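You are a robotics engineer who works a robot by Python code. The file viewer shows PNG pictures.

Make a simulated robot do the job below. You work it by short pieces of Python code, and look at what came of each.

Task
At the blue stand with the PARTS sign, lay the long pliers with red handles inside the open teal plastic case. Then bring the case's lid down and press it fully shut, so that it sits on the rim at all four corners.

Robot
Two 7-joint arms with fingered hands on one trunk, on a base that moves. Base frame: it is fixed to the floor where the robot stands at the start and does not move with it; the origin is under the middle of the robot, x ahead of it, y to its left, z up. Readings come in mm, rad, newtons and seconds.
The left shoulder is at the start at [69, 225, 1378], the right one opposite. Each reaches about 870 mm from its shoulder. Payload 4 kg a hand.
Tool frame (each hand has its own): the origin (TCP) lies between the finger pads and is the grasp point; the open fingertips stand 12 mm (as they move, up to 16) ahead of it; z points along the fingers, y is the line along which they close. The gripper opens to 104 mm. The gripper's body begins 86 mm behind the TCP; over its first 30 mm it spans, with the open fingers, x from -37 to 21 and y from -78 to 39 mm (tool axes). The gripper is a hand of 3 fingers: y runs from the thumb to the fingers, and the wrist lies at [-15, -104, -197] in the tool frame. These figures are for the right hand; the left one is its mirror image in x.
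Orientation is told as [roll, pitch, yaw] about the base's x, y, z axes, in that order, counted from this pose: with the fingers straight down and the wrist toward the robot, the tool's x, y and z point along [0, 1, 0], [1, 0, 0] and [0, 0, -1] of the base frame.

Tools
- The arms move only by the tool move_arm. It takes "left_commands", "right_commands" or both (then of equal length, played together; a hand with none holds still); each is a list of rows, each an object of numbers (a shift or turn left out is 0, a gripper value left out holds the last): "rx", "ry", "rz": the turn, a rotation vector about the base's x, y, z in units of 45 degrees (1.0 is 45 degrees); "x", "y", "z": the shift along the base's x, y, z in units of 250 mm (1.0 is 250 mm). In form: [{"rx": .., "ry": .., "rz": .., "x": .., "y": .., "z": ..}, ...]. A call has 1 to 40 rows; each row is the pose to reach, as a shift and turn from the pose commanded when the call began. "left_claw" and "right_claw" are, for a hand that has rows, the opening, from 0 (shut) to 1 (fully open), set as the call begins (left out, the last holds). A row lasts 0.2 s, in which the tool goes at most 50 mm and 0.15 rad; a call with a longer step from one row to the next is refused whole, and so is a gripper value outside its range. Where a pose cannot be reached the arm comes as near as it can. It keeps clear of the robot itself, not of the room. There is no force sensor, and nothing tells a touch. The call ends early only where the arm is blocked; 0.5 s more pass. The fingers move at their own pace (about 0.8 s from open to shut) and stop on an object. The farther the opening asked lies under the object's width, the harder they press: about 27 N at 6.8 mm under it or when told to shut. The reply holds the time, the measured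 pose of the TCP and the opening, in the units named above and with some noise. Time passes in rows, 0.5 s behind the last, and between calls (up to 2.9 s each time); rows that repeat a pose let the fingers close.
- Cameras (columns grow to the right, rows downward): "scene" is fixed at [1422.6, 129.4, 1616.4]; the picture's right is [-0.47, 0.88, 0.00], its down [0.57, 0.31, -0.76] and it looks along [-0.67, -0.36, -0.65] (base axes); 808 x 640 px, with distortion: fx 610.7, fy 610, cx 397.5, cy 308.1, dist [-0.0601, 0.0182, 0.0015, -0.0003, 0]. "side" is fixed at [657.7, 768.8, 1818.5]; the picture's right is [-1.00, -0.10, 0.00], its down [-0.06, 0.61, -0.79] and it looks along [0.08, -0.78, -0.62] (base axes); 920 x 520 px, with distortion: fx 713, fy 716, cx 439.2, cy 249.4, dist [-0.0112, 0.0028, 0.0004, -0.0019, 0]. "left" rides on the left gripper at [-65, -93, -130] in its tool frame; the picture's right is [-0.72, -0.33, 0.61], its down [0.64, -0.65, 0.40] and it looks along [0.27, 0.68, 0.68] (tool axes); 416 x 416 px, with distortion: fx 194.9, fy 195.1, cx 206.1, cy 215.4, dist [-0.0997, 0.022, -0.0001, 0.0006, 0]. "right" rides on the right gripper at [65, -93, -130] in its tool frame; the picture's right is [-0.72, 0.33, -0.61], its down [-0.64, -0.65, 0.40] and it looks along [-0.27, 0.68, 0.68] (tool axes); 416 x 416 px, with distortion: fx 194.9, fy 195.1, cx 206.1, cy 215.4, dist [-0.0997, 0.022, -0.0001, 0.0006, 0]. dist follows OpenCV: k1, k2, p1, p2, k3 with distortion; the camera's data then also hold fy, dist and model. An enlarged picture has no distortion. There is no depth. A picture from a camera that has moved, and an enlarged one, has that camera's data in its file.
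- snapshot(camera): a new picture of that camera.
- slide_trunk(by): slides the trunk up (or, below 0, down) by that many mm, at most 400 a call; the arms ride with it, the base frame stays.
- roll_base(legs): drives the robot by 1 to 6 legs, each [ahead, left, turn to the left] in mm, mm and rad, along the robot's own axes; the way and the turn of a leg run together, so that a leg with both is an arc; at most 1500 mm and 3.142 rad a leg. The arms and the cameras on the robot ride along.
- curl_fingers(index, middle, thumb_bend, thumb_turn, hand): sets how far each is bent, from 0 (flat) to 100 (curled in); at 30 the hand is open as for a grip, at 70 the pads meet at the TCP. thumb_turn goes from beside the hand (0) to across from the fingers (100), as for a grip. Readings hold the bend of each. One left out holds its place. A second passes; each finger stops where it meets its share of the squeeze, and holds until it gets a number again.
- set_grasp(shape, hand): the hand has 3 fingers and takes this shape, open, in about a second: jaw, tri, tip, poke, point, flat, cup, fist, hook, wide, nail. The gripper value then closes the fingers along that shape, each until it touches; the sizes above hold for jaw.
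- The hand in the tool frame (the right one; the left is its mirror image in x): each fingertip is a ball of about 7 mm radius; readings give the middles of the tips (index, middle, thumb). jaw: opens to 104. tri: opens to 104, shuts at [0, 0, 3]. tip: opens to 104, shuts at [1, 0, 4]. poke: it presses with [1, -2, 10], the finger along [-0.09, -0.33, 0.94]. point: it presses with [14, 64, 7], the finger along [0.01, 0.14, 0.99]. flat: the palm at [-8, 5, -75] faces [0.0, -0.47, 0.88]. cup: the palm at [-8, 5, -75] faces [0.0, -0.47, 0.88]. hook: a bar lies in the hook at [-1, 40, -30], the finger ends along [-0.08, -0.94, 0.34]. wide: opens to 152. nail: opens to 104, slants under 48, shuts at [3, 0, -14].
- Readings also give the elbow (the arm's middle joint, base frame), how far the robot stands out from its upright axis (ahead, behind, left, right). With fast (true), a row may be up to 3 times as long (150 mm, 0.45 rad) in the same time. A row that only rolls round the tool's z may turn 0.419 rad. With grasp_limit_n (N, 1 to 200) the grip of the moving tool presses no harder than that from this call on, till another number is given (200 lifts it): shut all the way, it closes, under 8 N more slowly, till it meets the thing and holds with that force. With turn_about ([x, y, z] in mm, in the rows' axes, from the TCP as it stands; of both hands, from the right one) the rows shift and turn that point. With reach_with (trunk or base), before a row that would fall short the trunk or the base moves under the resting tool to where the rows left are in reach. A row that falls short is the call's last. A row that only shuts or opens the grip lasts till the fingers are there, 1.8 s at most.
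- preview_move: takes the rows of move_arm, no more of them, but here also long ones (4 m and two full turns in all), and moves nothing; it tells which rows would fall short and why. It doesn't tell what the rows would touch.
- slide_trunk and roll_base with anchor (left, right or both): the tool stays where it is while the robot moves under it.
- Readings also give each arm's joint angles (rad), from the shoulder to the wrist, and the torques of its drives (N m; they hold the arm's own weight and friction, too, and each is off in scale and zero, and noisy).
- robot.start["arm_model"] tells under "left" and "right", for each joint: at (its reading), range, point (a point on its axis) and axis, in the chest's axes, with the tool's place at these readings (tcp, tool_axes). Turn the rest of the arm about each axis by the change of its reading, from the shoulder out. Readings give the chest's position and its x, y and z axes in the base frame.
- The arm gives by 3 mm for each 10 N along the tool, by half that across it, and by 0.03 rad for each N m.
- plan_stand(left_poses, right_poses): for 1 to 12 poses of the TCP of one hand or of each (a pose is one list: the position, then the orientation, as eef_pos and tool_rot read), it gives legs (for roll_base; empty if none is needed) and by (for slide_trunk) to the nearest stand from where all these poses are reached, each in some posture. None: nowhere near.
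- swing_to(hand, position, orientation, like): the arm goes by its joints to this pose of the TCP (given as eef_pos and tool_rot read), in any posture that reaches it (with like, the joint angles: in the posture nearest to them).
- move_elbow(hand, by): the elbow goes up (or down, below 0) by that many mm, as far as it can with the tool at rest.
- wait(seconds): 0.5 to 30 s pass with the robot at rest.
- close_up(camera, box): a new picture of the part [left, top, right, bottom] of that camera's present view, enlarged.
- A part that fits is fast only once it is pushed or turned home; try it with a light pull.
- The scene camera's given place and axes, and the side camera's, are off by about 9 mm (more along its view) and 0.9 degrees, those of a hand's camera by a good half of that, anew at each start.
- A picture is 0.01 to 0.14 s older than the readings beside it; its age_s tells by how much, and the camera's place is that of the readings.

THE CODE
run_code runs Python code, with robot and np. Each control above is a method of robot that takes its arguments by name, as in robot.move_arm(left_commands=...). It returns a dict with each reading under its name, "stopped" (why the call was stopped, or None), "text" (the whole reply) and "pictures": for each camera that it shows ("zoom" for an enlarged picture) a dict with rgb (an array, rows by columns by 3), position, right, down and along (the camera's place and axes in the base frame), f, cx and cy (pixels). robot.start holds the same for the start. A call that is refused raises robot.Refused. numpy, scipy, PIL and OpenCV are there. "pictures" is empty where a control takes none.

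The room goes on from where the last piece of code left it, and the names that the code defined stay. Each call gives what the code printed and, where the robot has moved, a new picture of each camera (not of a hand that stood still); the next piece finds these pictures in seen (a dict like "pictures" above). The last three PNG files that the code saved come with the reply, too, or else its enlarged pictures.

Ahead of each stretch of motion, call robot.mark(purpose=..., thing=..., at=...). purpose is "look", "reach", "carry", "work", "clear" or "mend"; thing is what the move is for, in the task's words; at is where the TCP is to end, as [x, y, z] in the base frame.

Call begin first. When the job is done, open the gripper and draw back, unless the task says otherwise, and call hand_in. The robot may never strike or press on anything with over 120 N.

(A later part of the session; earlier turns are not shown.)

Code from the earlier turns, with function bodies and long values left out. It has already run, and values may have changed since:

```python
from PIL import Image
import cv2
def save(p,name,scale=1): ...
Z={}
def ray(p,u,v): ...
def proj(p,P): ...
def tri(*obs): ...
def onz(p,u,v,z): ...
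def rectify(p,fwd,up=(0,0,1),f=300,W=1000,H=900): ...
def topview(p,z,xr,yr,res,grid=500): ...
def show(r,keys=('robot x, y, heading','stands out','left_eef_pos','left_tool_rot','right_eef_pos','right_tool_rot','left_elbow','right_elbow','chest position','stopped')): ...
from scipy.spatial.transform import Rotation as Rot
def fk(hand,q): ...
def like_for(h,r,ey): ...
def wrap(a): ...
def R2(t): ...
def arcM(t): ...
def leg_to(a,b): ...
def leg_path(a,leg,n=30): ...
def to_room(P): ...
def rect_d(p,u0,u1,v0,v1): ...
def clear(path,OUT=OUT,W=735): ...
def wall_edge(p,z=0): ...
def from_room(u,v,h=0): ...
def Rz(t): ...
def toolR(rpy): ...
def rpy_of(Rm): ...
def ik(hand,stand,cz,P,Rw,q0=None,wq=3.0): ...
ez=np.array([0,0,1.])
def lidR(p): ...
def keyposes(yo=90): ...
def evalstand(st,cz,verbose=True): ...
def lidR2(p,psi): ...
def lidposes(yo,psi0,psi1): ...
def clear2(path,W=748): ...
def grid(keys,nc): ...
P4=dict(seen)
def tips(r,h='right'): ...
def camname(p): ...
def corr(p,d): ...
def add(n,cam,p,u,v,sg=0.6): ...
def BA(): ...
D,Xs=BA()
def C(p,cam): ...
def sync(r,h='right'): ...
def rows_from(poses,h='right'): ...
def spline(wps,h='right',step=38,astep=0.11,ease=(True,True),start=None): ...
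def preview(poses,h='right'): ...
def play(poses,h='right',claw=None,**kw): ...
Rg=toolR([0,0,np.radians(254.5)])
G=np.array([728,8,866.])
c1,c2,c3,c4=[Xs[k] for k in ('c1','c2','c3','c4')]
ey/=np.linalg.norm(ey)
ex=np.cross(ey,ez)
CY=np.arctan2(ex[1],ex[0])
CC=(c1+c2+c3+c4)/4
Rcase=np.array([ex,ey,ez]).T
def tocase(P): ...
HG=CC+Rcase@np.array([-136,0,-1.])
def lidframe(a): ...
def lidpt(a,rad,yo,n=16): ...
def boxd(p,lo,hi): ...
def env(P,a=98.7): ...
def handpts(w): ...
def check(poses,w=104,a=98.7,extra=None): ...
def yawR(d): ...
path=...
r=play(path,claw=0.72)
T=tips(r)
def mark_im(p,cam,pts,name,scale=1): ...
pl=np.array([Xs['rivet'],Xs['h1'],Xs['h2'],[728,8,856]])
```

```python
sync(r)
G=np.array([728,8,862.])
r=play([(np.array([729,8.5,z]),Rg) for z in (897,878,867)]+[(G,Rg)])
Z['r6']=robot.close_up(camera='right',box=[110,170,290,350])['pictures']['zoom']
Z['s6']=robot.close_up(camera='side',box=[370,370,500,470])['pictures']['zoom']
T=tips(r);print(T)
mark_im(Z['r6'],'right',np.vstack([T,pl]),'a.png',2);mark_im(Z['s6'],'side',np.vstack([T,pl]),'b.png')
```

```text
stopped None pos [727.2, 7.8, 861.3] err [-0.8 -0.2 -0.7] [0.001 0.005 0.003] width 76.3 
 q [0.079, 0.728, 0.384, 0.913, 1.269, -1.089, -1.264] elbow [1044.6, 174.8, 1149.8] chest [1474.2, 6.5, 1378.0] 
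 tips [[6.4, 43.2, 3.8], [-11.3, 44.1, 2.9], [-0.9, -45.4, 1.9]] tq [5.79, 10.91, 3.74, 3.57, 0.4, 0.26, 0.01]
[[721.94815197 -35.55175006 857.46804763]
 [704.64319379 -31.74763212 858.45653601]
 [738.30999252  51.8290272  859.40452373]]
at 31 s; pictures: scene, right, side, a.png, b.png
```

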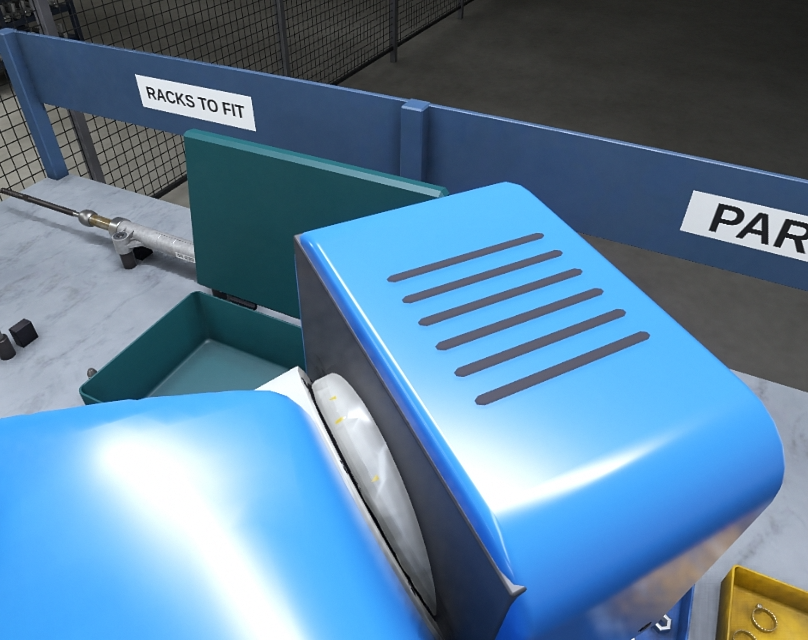

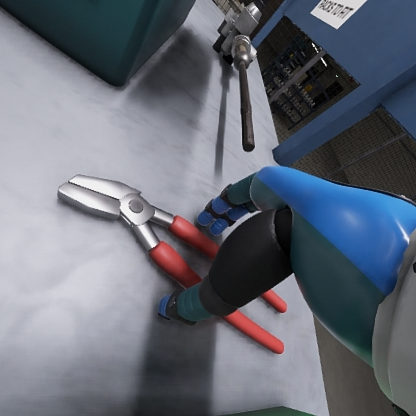

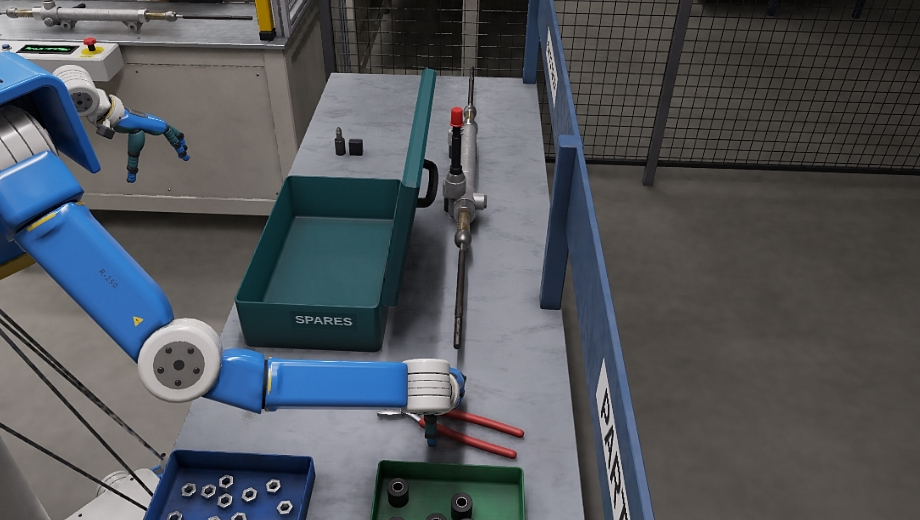

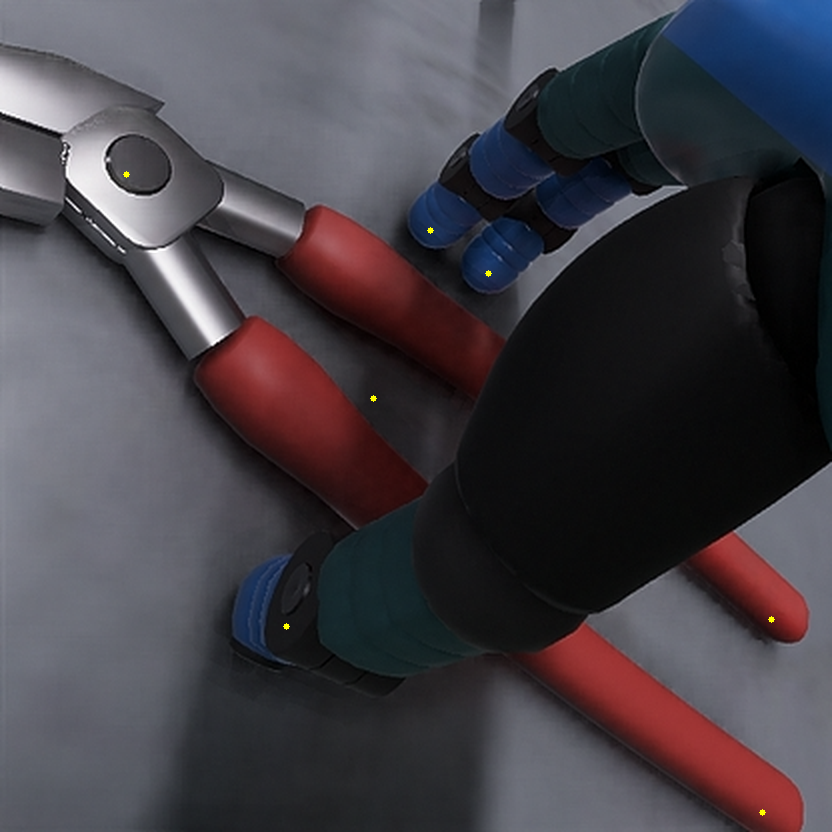

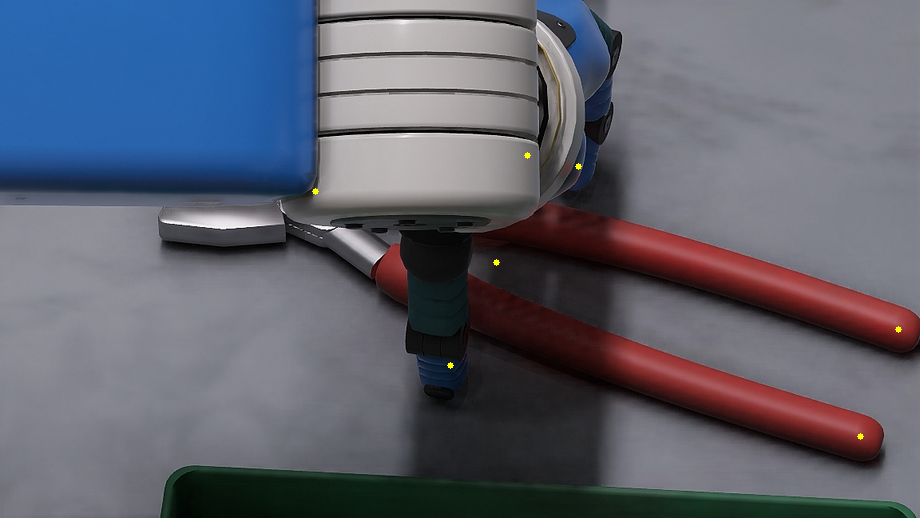

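```python
robot.mark(purpose="reach",thing="long pliers with red handles",at=[728,8,862])
r=play([(G,Rg)],claw=0.0)
print(r['right_bend'])
Z['r7']=robot.close_up(camera='right',box=[60,150,300,370])['pictures']['zoom']
save(Z['r7'],'a.png',2)
```

```text
stopped None pos [727.7, 7.4, 862.0] err [-0.3 -0.6  0. ] [0.001 0.005 0.003] width 50.5 
 q [0.08, 0.728, 0.382, 0.911, 1.267, -1.089, -1.262] elbow [1044.6, 174.8, 1149.8] chest [1474.3, 6.0, 1378.0] 
 tips [[5.7, 30.6, 4.1], [-11.1, 30.4, 3.4], [-0.4, -33.4, 2.9]] tq [4.75, 11.43, 3.85, 2.99, 0.08, 0.09, -0.02]
[52.0, 52.0, 49.0, 100.0]
at 32 s; pictures: scene, right, side, a.png
```

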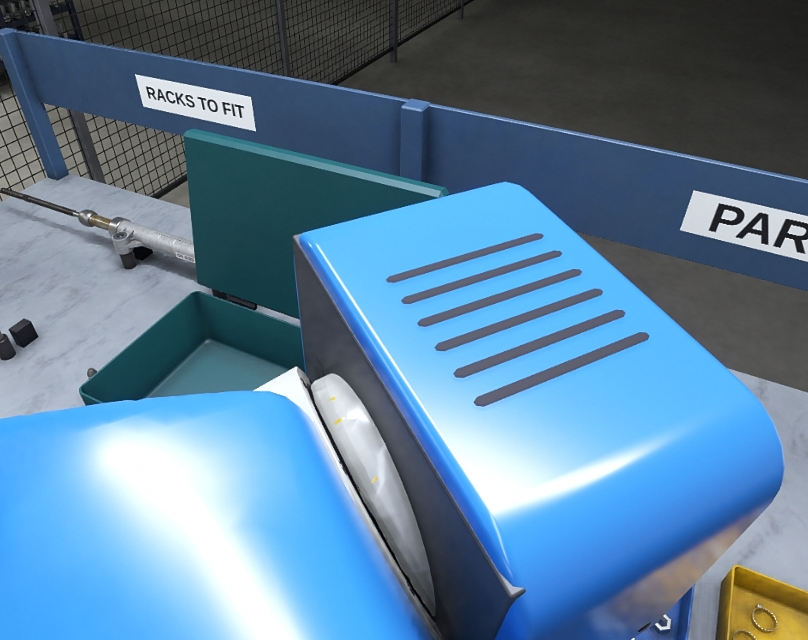

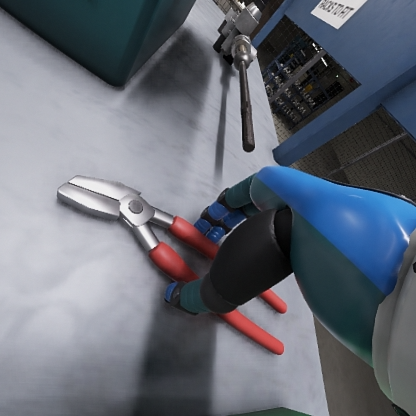

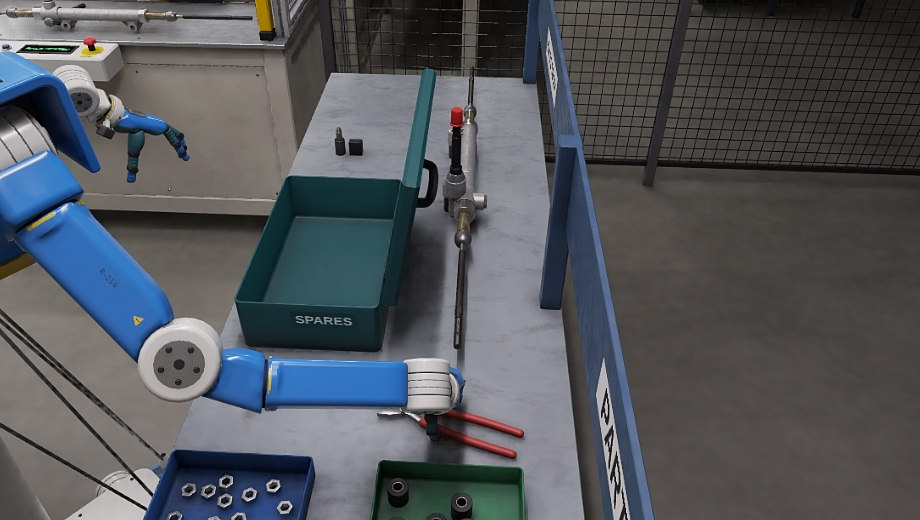

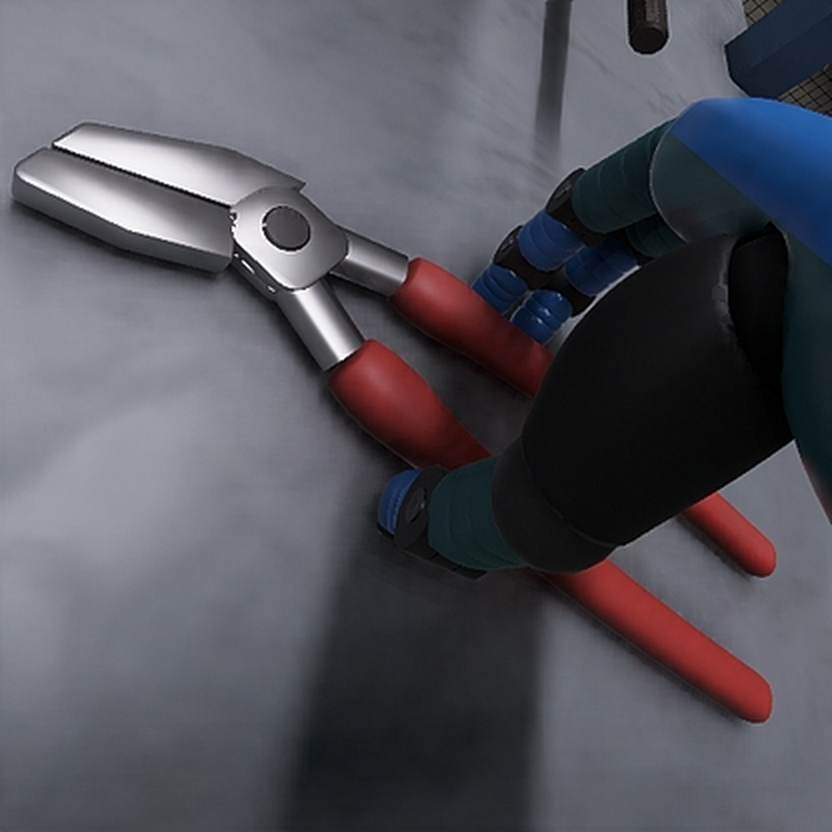

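```python
robot.mark(purpose="carry",thing="long pliers with red handles",at=[985,-320,868])
r=play([(G+np.array([dx,0,dz]),Rg) for dx,dz in ((0,6),(0,15),(2,27),(5,40),(8,48))])
Z['r8']=robot.close_up(camera='right',box=[60,150,300,370])['pictures']['zoom']
Z['s8']=robot.close_up(camera='side',box=[340,330,540,470])['pictures']['zoom']
save(Z['r8'],'a.png',2);save(Z['s8'],'b.png')
```

```text
stopped None pos [736.2, 9.2, 908.7] err [ 0.2  1.2 -1.3] [0.003 0.002 0.002] width 38.1 
 q [-0.023, 0.757, 0.407, 1.15, 1.257, -1.154, -1.093] elbow [1059.3, 200.4, 1154.9] chest [1472.8, 6.2, 1376.8] 
 tips [[6.2, 26.6, 4.4], [-11.3, 29.1, 3.9], [-0.2, -31.2, 3.2]] tq [6.18, 12.22, 6.47, 4.74, 0.85, 0.49, -0.03]
at 34 s; pictures: scene, right, side, a.png, b.png
```

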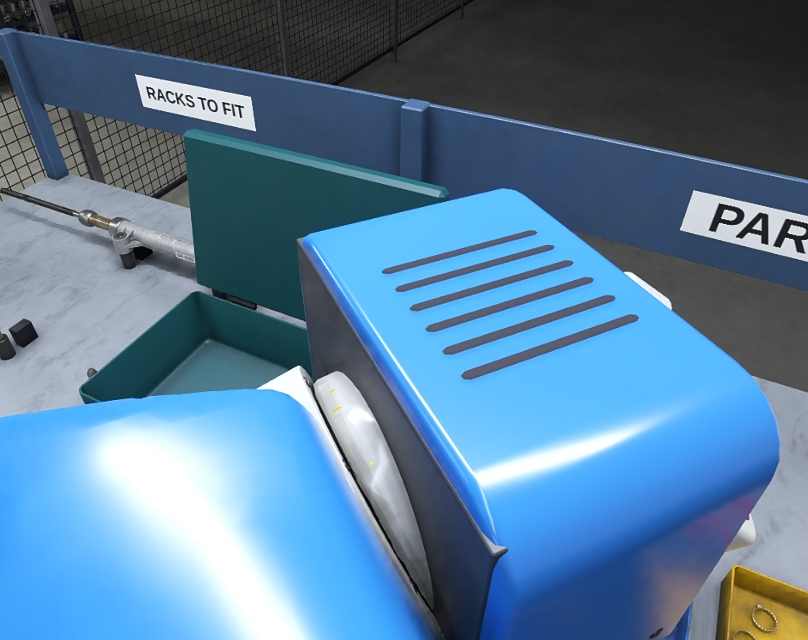

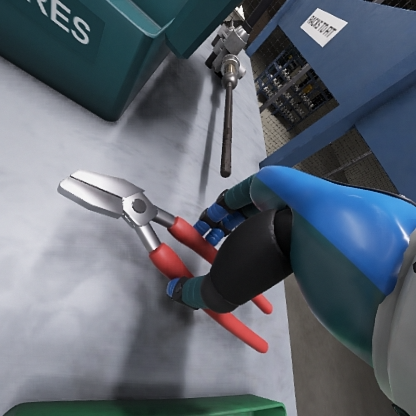

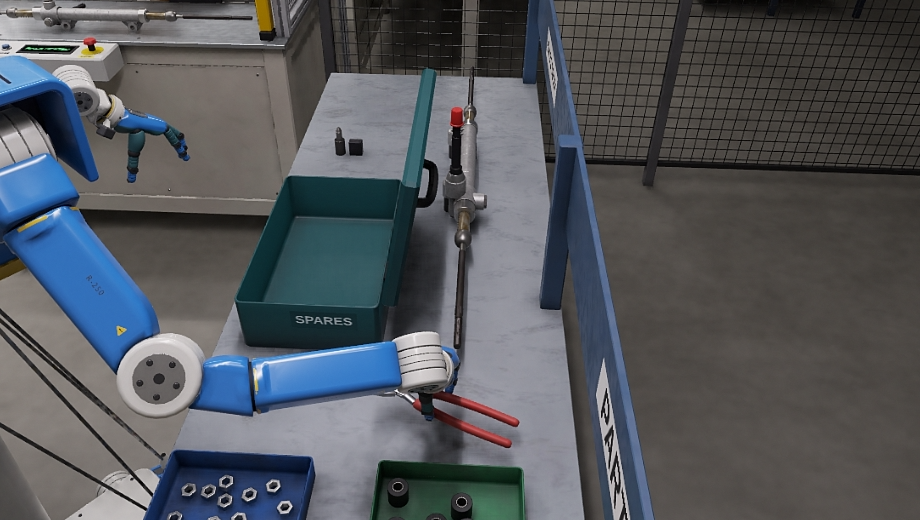

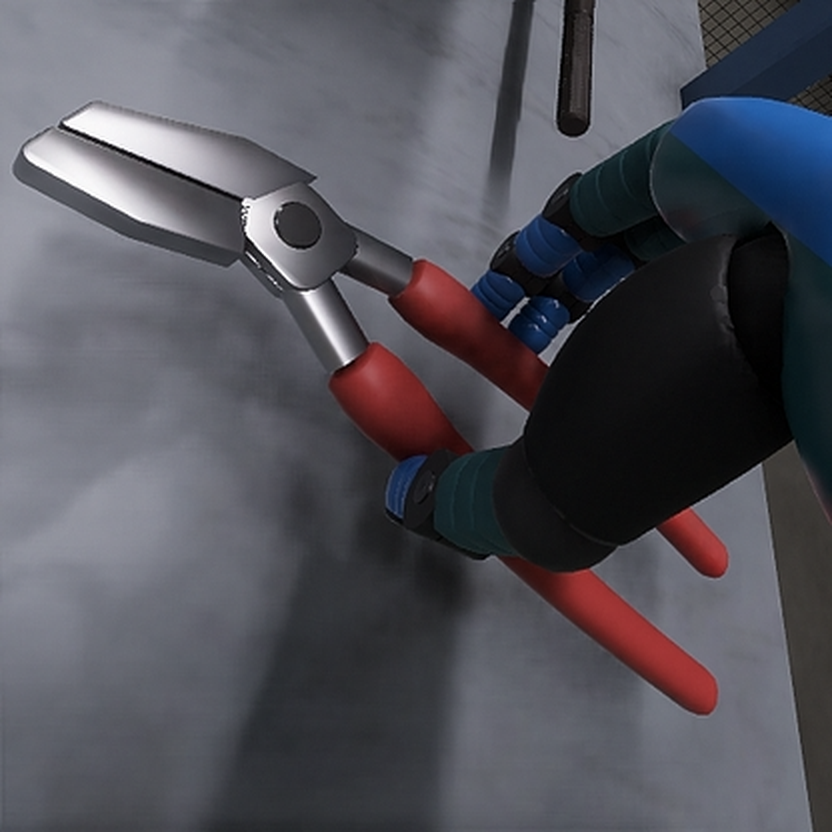

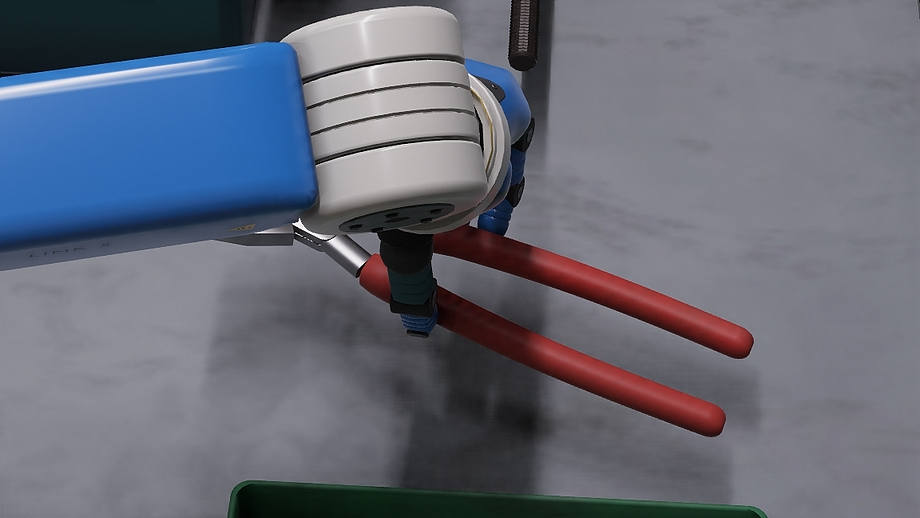

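```python
a_,b_=C(Z['r8'],'right'),C(Z['s8'],'side')
h1=tri((a_,711/2,560/2),(b_,738,342));h2=tri((a_,698/2,694/2),(b_,709,420));print(h1,h2)
nk=tri((a_,349/2,357/2),(b_,364,270));print('neck2',nk)
nk0=tri((C(Z['r7'],'right'),347/2,356/2),(C(Z['s6'],'side'),383,262));print('neck2 before',nk0)
print(tips(r),r['right_bend'])
sn=robot.close_up(camera='right',box=[60,150,300,370])['pictures']['zoom'];Z['r9']=sn
Z['r9b']=robot.close_up(camera='right',box=[150,200,250,320])['pictures']['zoom']
Z['s9']=robot.close_up(camera='side',box=[390,370,480,430])['pictures']['zoom']
save(sn,'a.png',2);save(Z['r9b'],'b.png',2);save(Z['s9'],'c.png')
```

```text
(array([608. ,  24.1, 886.2]), [0.2, 0.2]) (array([619.5,  66.3, 886.3]), [0.4, 0.4])
neck2 (array([772. ,  14.9, 905.4]), [1.4, 1.4])
neck2 before (array([763.6,  13.8, 859.7]), [0.5, 0.5])
[[735.11894793 -18.07993013 904.2282287 ]
 [717.58333097 -15.85453456 904.77572527]
 [744.26756604  39.34620605 905.56302076]] [55.0, 53.0, 55.0, 100.0]
at 34 s; pictures: a.png, b.png, c.png
```

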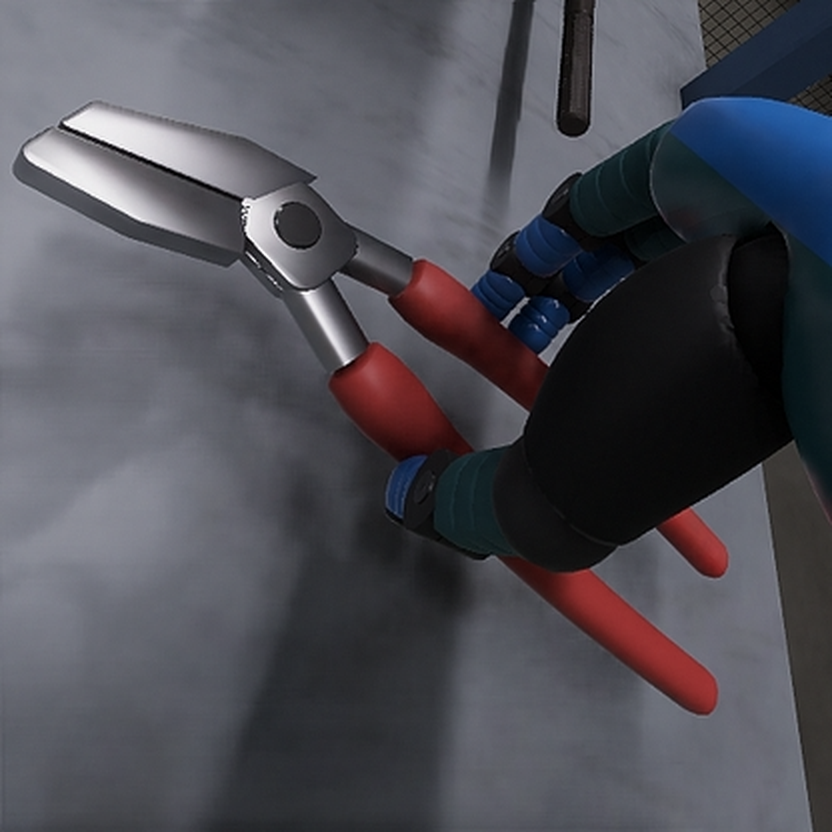

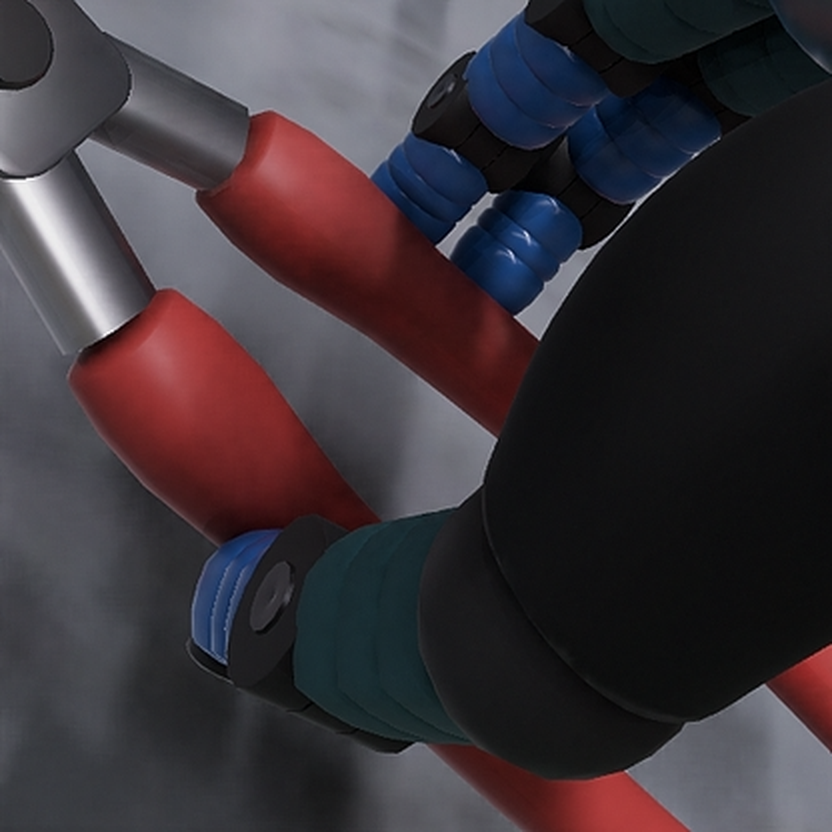

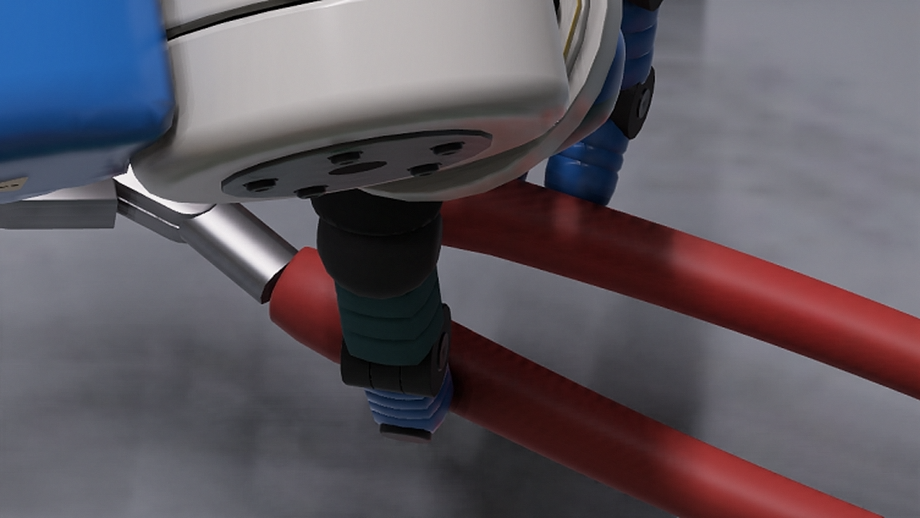

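```python
PL=np.array([(x,y,z,9) for x,y,z in [(110,-20,0),(62,0,2),(0,19,8),(0,-19,8),(-65,24,15),(-65,-24,15),(-132,22,22),(-132,-22,22)]],float)
Pend=np.array([982,-315,869.]);Rp=yawR(192)
full=spline([([830,5,940],yawR(248)),([915,-15,1005],yawR(228)),([965,-140,1022],yawR(204)),([980,-285,1012],Rp),([982,-315,940],Rp),(Pend+[0,0,18],Rp)],step=30,astep=0.09)
for P,Rw in full: print(P.round(),np.degrees(rpy_of(Rw)).round(1)[2],end='; ')
print();check(full+[(Pend,Rp)],w=50,extra=PL);preview(full+[(Pend,Rp)])
print('floor corner',tri((C(Z['sc_c3'],'scene'),465,1045-641),(C(Z['si_c2'],'side'),140,915-518)) if 0 else '')
print('floor corner c4',tri((C(Z['sc_c4'],'scene'),1070-808,1163-641),(C(P4['right'],'right'),490/2.5,428/2.5)))
```

```text
[748.   8. 912.] -105.8; [770.   8. 918.] -106.8; [798.   7. 927.] -108.8; [826.   5. 938.] -111.5; [851.   3. 953.] -115.1; [873.  -1. 971.] -119.8; [893.  -6. 989.] -124.9; [ 909.  -12. 1002.] -130.0; [ 923.  -22. 1008.] -135.0; [ 935.  -41. 1013.] -140.1; [ 946.  -67. 1017.] -145.1; [ 955.  -94. 1020.] -149.8; [ 962. -123. 1022.] -153.9; [ 967. -152. 1022.] -157.4; [ 971. -181. 1021.] -160.4; [ 974. -210. 1020.] -163.2; [ 976. -240. 1018.] -165.6; [ 979. -269. 1015.] -167.5; [ 981. -295. 1004.] -168.0; [ 982. -308.  977.] -168.0; [ 982. -314.  949.] -168.0; [ 982. -315.  919.] -168.0; [ 982. -315.  897.] -168.0; [ 982. -315.  887.] -168.0; 
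{'lid': (67.7, 21, 6), 'handle': (112.1, 17, 6), 'wall': (20.5, 18, 24), 'green': (34.6, 2, 24), 'blue': (104.4, 4, 8), 'rod': (69.9, 0, 1), 'top': (-12.0, 24, 23)}
every row is in reach
right fingertips at the last pose, as now bent (base frame): [[957.0, -326.0, 864.0], [951.0, -310.0, 864.0], [1012.0, -308.0, 865.0]]
floor corner 
floor corner c4 (array([ 898.3, -525.1,  878.1]), [0.6, 0.6])
at 34 s; pictures: scene, side
```

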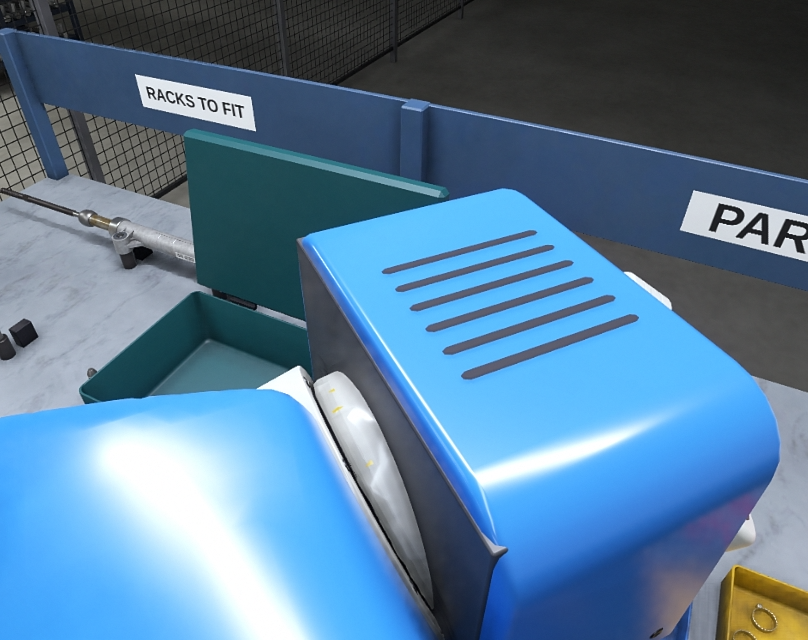

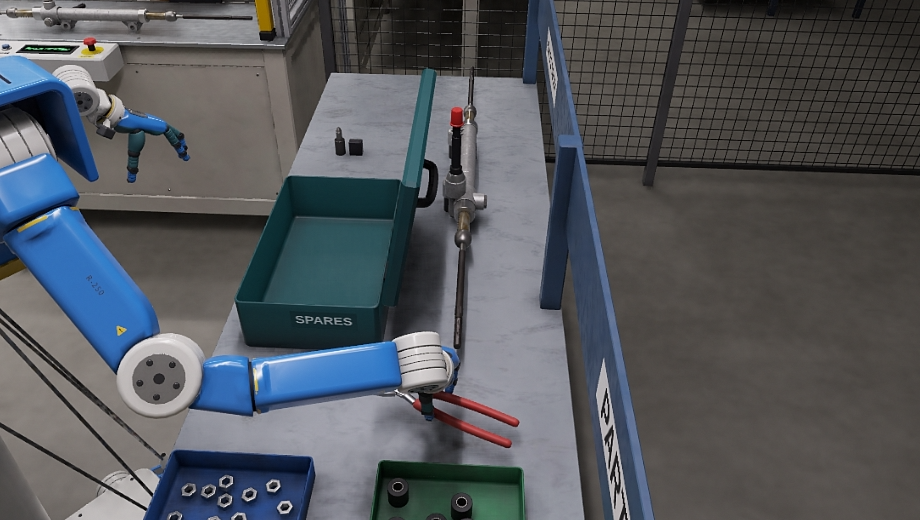

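```python
part=[(np.array(P,float),yawR(y)) for P,y in [([748,8,911],254.2),([772,8,915],253),([798,7,921],251),([818,6,927],249),([826,5,930],248)]]
r=play(part)
Z['r10']=robot.close_up(camera='right',box=[60,150,300,370])['pictures']['zoom']
Image.fromarray(np.hstack([Z['r8']['rgb'],Z['r10']['rgb']])).resize((1664,832),Image.LANCZOS).save('a.png');print(r['right_bend'],r['clock'])
```

```text
stopped None pos [826.3, 4.4, 929.4] err [ 0.3 -0.6 -0.6] [ 0.002 -0.001 -0.002] width 38.0 
 q [-0.307, 0.637, 0.436, 1.66, 1.112, -1.108, -0.719] elbow [1137.8, 259.6, 1135.4] chest [1473.2, 6.2, 1376.8] 
 tips [[6.2, 26.6, 4.4], [-11.3, 29.1, 3.9], [-0.2, -31.2, 3.2]] tq [3.55, 10.14, 7.0, 4.98, 0.68, 0.79, -0.01]
[54.0, 53.0, 55.0, 100.0] 35.0
at 35 s; pictures: scene, right, side, a.png
```

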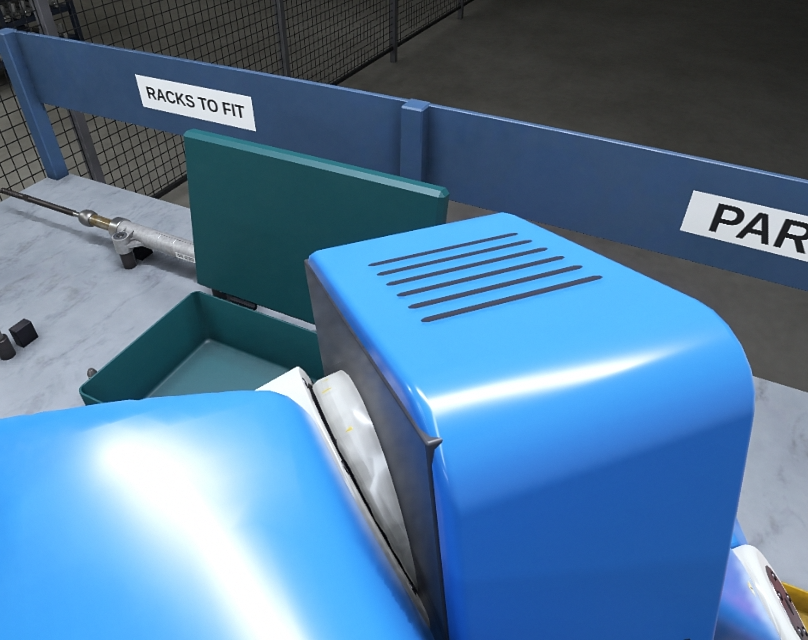

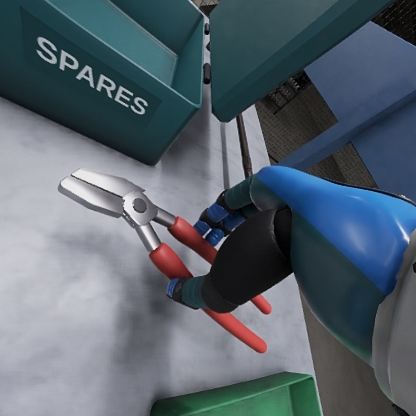

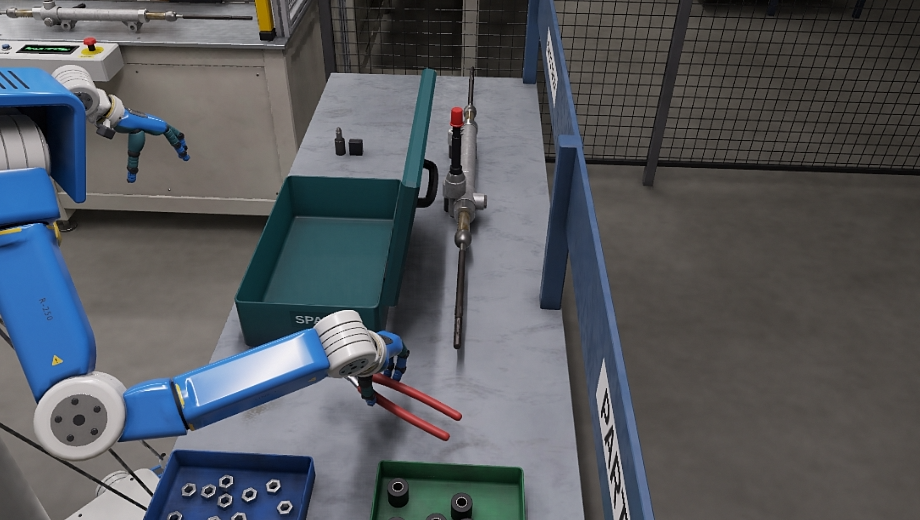

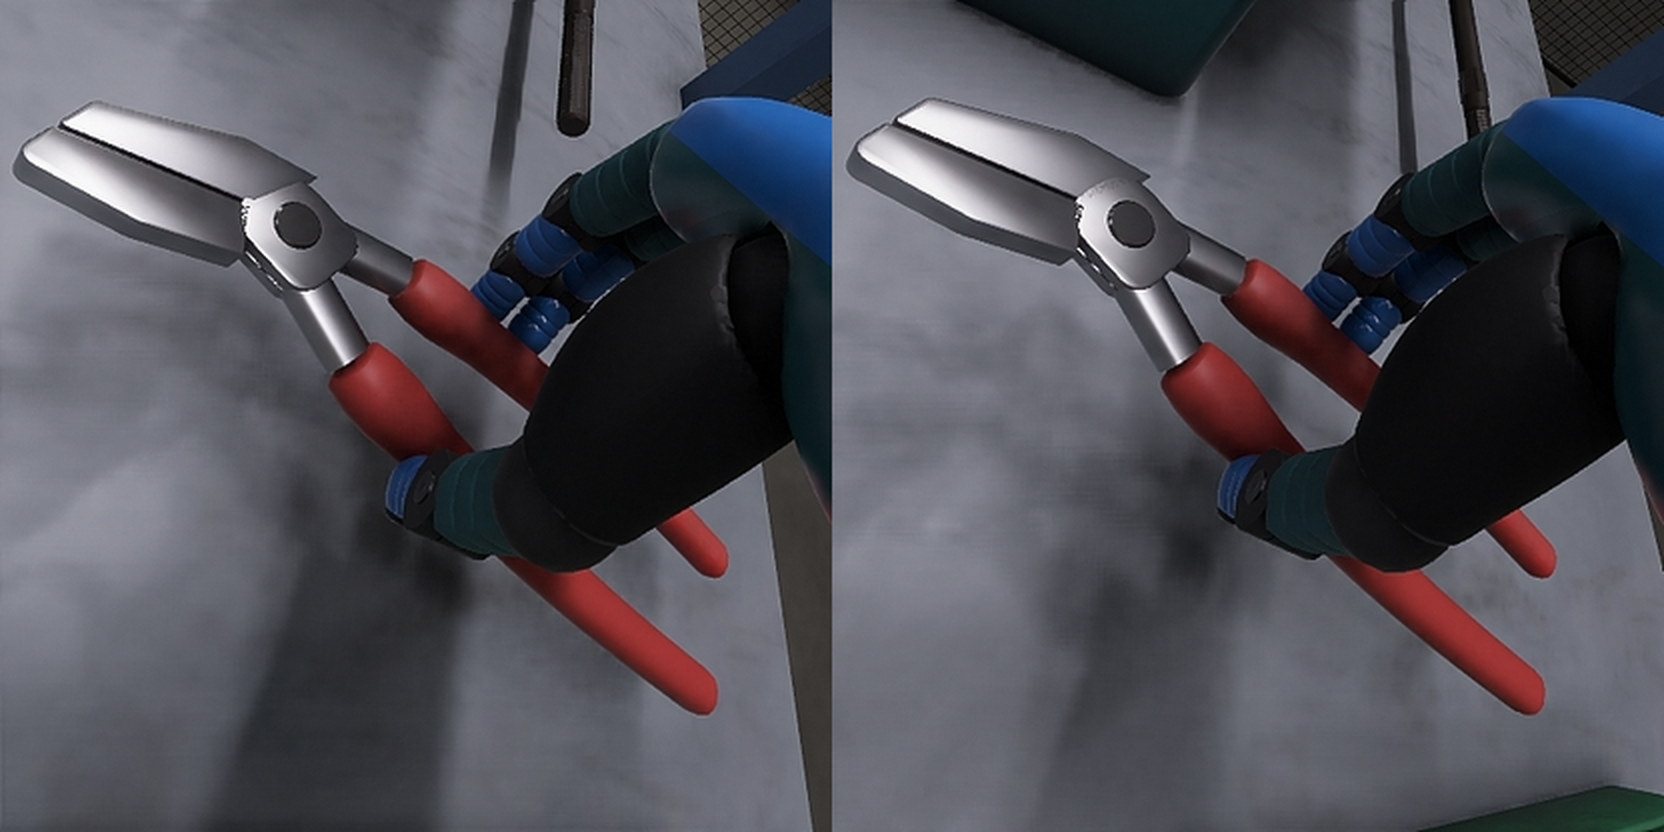

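```python
Pend=np.array([982,-322,869.])
path=spline([([875,0,975],yawR(240)),([918,-20,1012],yawR(227)),([965,-140,1026],yawR(204)),([980,-290,1016],Rp),([982,-322,945],Rp),([982,-322,895],Rp)],step=32,astep=0.1)
check(path,w=50,extra=PL);pv=robot.preview_move(right_commands=rows_from(path+[(Pend,Rp)]))['text'];print(pv)
if 'every row is in reach' in pv:
    robot.mark(purpose="carry",thing="long pliers with red handles",at=[982,-322,869])
    r=play(path)
    Z['r11']=robot.close_up(camera='right',box=[60,150,300,370])['pictures']['zoom'];save(Z['r11'],'a.png',2)
    Z['s11']=robot.close_up(camera='side',box=[220,170,420,350])['pictures']['zoom'];save(Z['s11'],'b.png')
```

```text
{'lid': (67.3, 18, 6), 'handle': (111.8, 13, 6), 'wall': (25.9, 13, 23), 'green': (33.3, 0, 24), 'blue': (103.8, 0, 8), 'rod': (114.5, 0, 5), 'top': (14.0, 19, 23)}
every row is in reach
right fingertips at the last pose, as now bent (base frame): [[957.0, -333.0, 864.0], [951.0, -317.0, 864.0], [1012.0, -315.0, 865.0]]
stopped None pos [982.1, -321.6, 893.7] err [ 0.1  0.4 -1.3] [ 0.004 -0.001  0.001] width 38.0 
 q [0.243, 0.227, -0.403, 1.583, -0.293, -1.459, 1.183] elbow [1145.2, 31.2, 1080.0] chest [1474.1, 3.4, 1377.7] 
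 tips [[6.2, 26.6, 4.4], [-11.3, 28.0, 2.9], [-0.2, -31.2, 3.2]] tq [10.51, 1.63, 3.12, 6.14, -0.74, 0.61, 0.0]
at 40 s; pictures: scene, right, side, a.png, b.png
```

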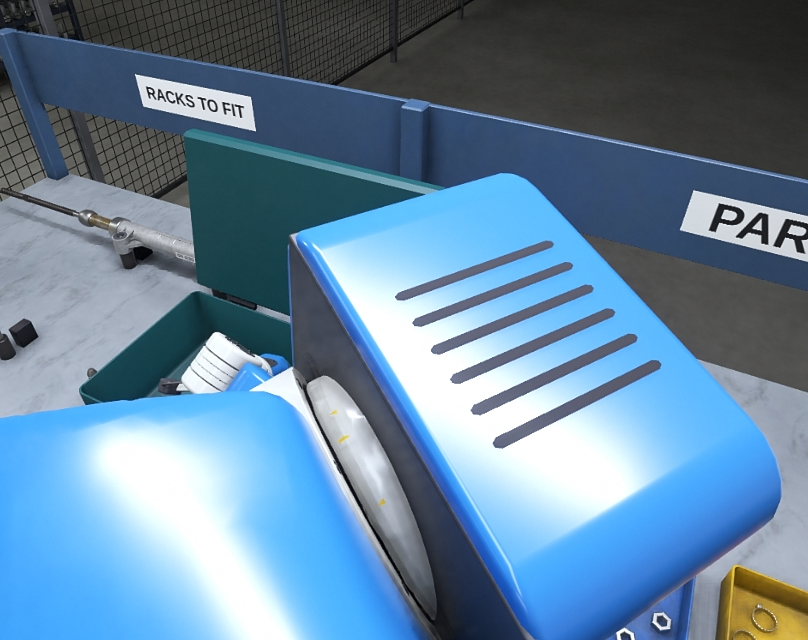

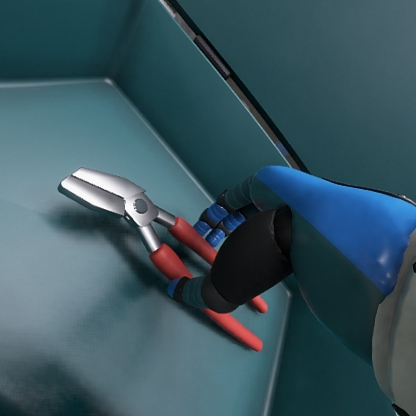

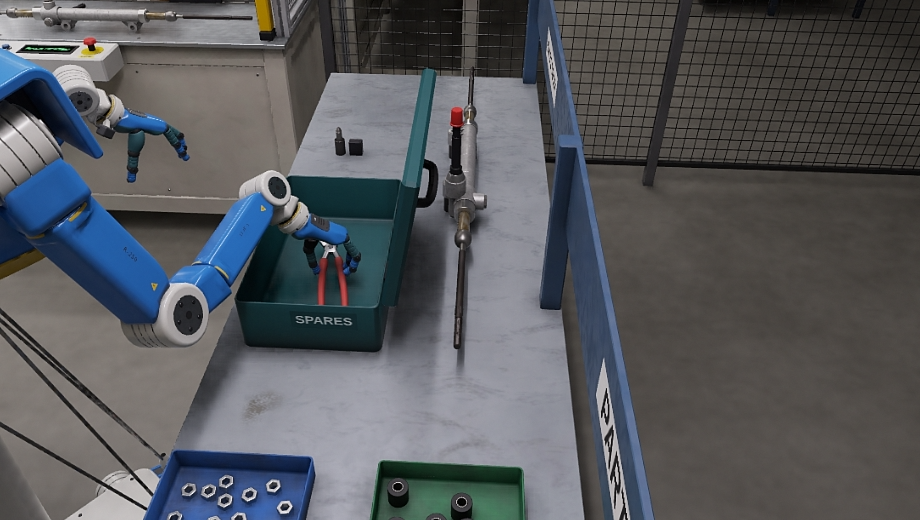

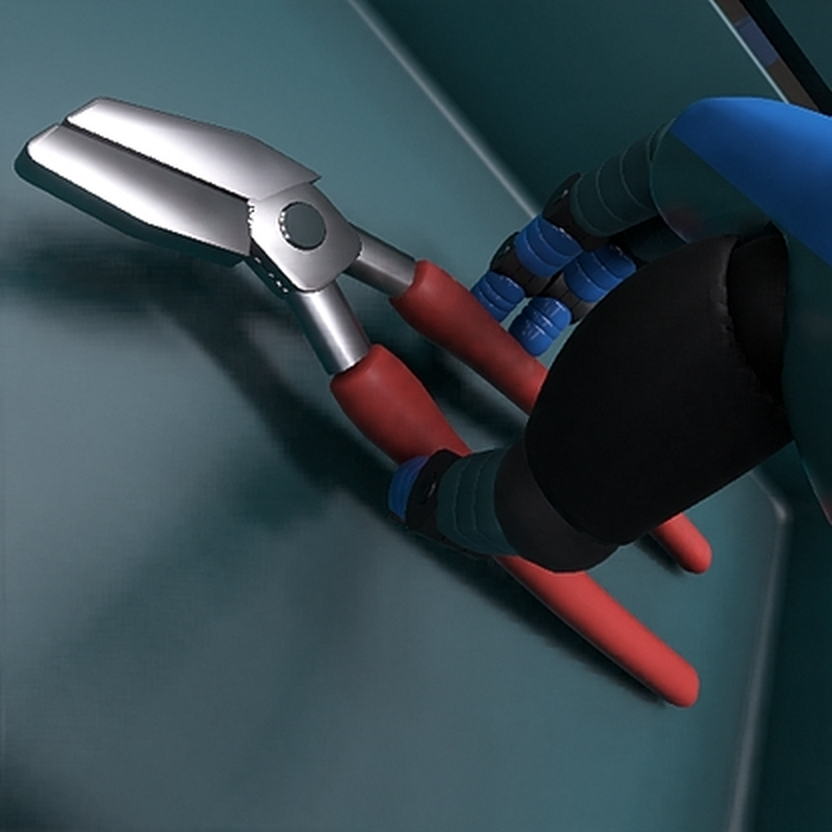

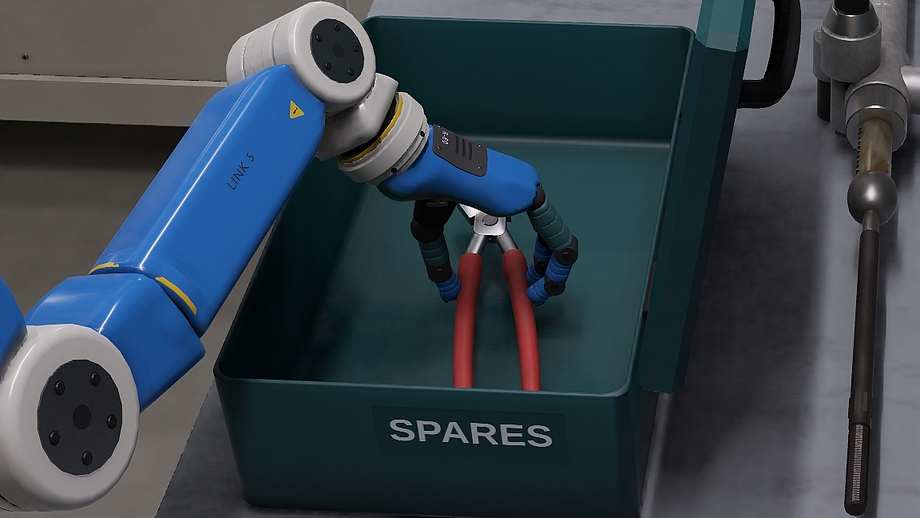

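```python
def roll(Rw,deg): return Rw@Rot.from_euler('y',np.radians(deg)).as_matrix()
path=[(np.array([982,-322,z]),roll(Rp,d)) for z,d in ((888,-2.5),(880,-4.5),(874,-5),(870,-5))]
r=play(path)
Z['r12']=robot.close_up(camera='right',box=[60,150,300,370])['pictures']['zoom'];save(Z['r12'],'a.png',2)
Z['s12']=robot.close_up(camera='side',box=[270,220,400,320])['pictures']['zoom'];save(Z['s12'],'b.png')
```

```text
stopped None pos [981.4, -322.7, 870.5] err [-0.6 -0.7  0.5] [0.006 0.001 0.001] width 38.6 
 q [0.284, 0.201, -0.433, 1.456, -0.333, -1.463, 1.19] elbow [1144.0, 15.5, 1083.9] chest [1474.2, 3.4, 1377.7] 
 tips [[6.2, 26.6, 4.4], [-10.1, 27.2, 2.9], [-0.2, -31.2, 3.2]] tq [10.02, 0.64, 2.59, 6.46, -0.85, 0.42, 0.2]
at 41 s; pictures: scene, right, side, a.png, b.png
```

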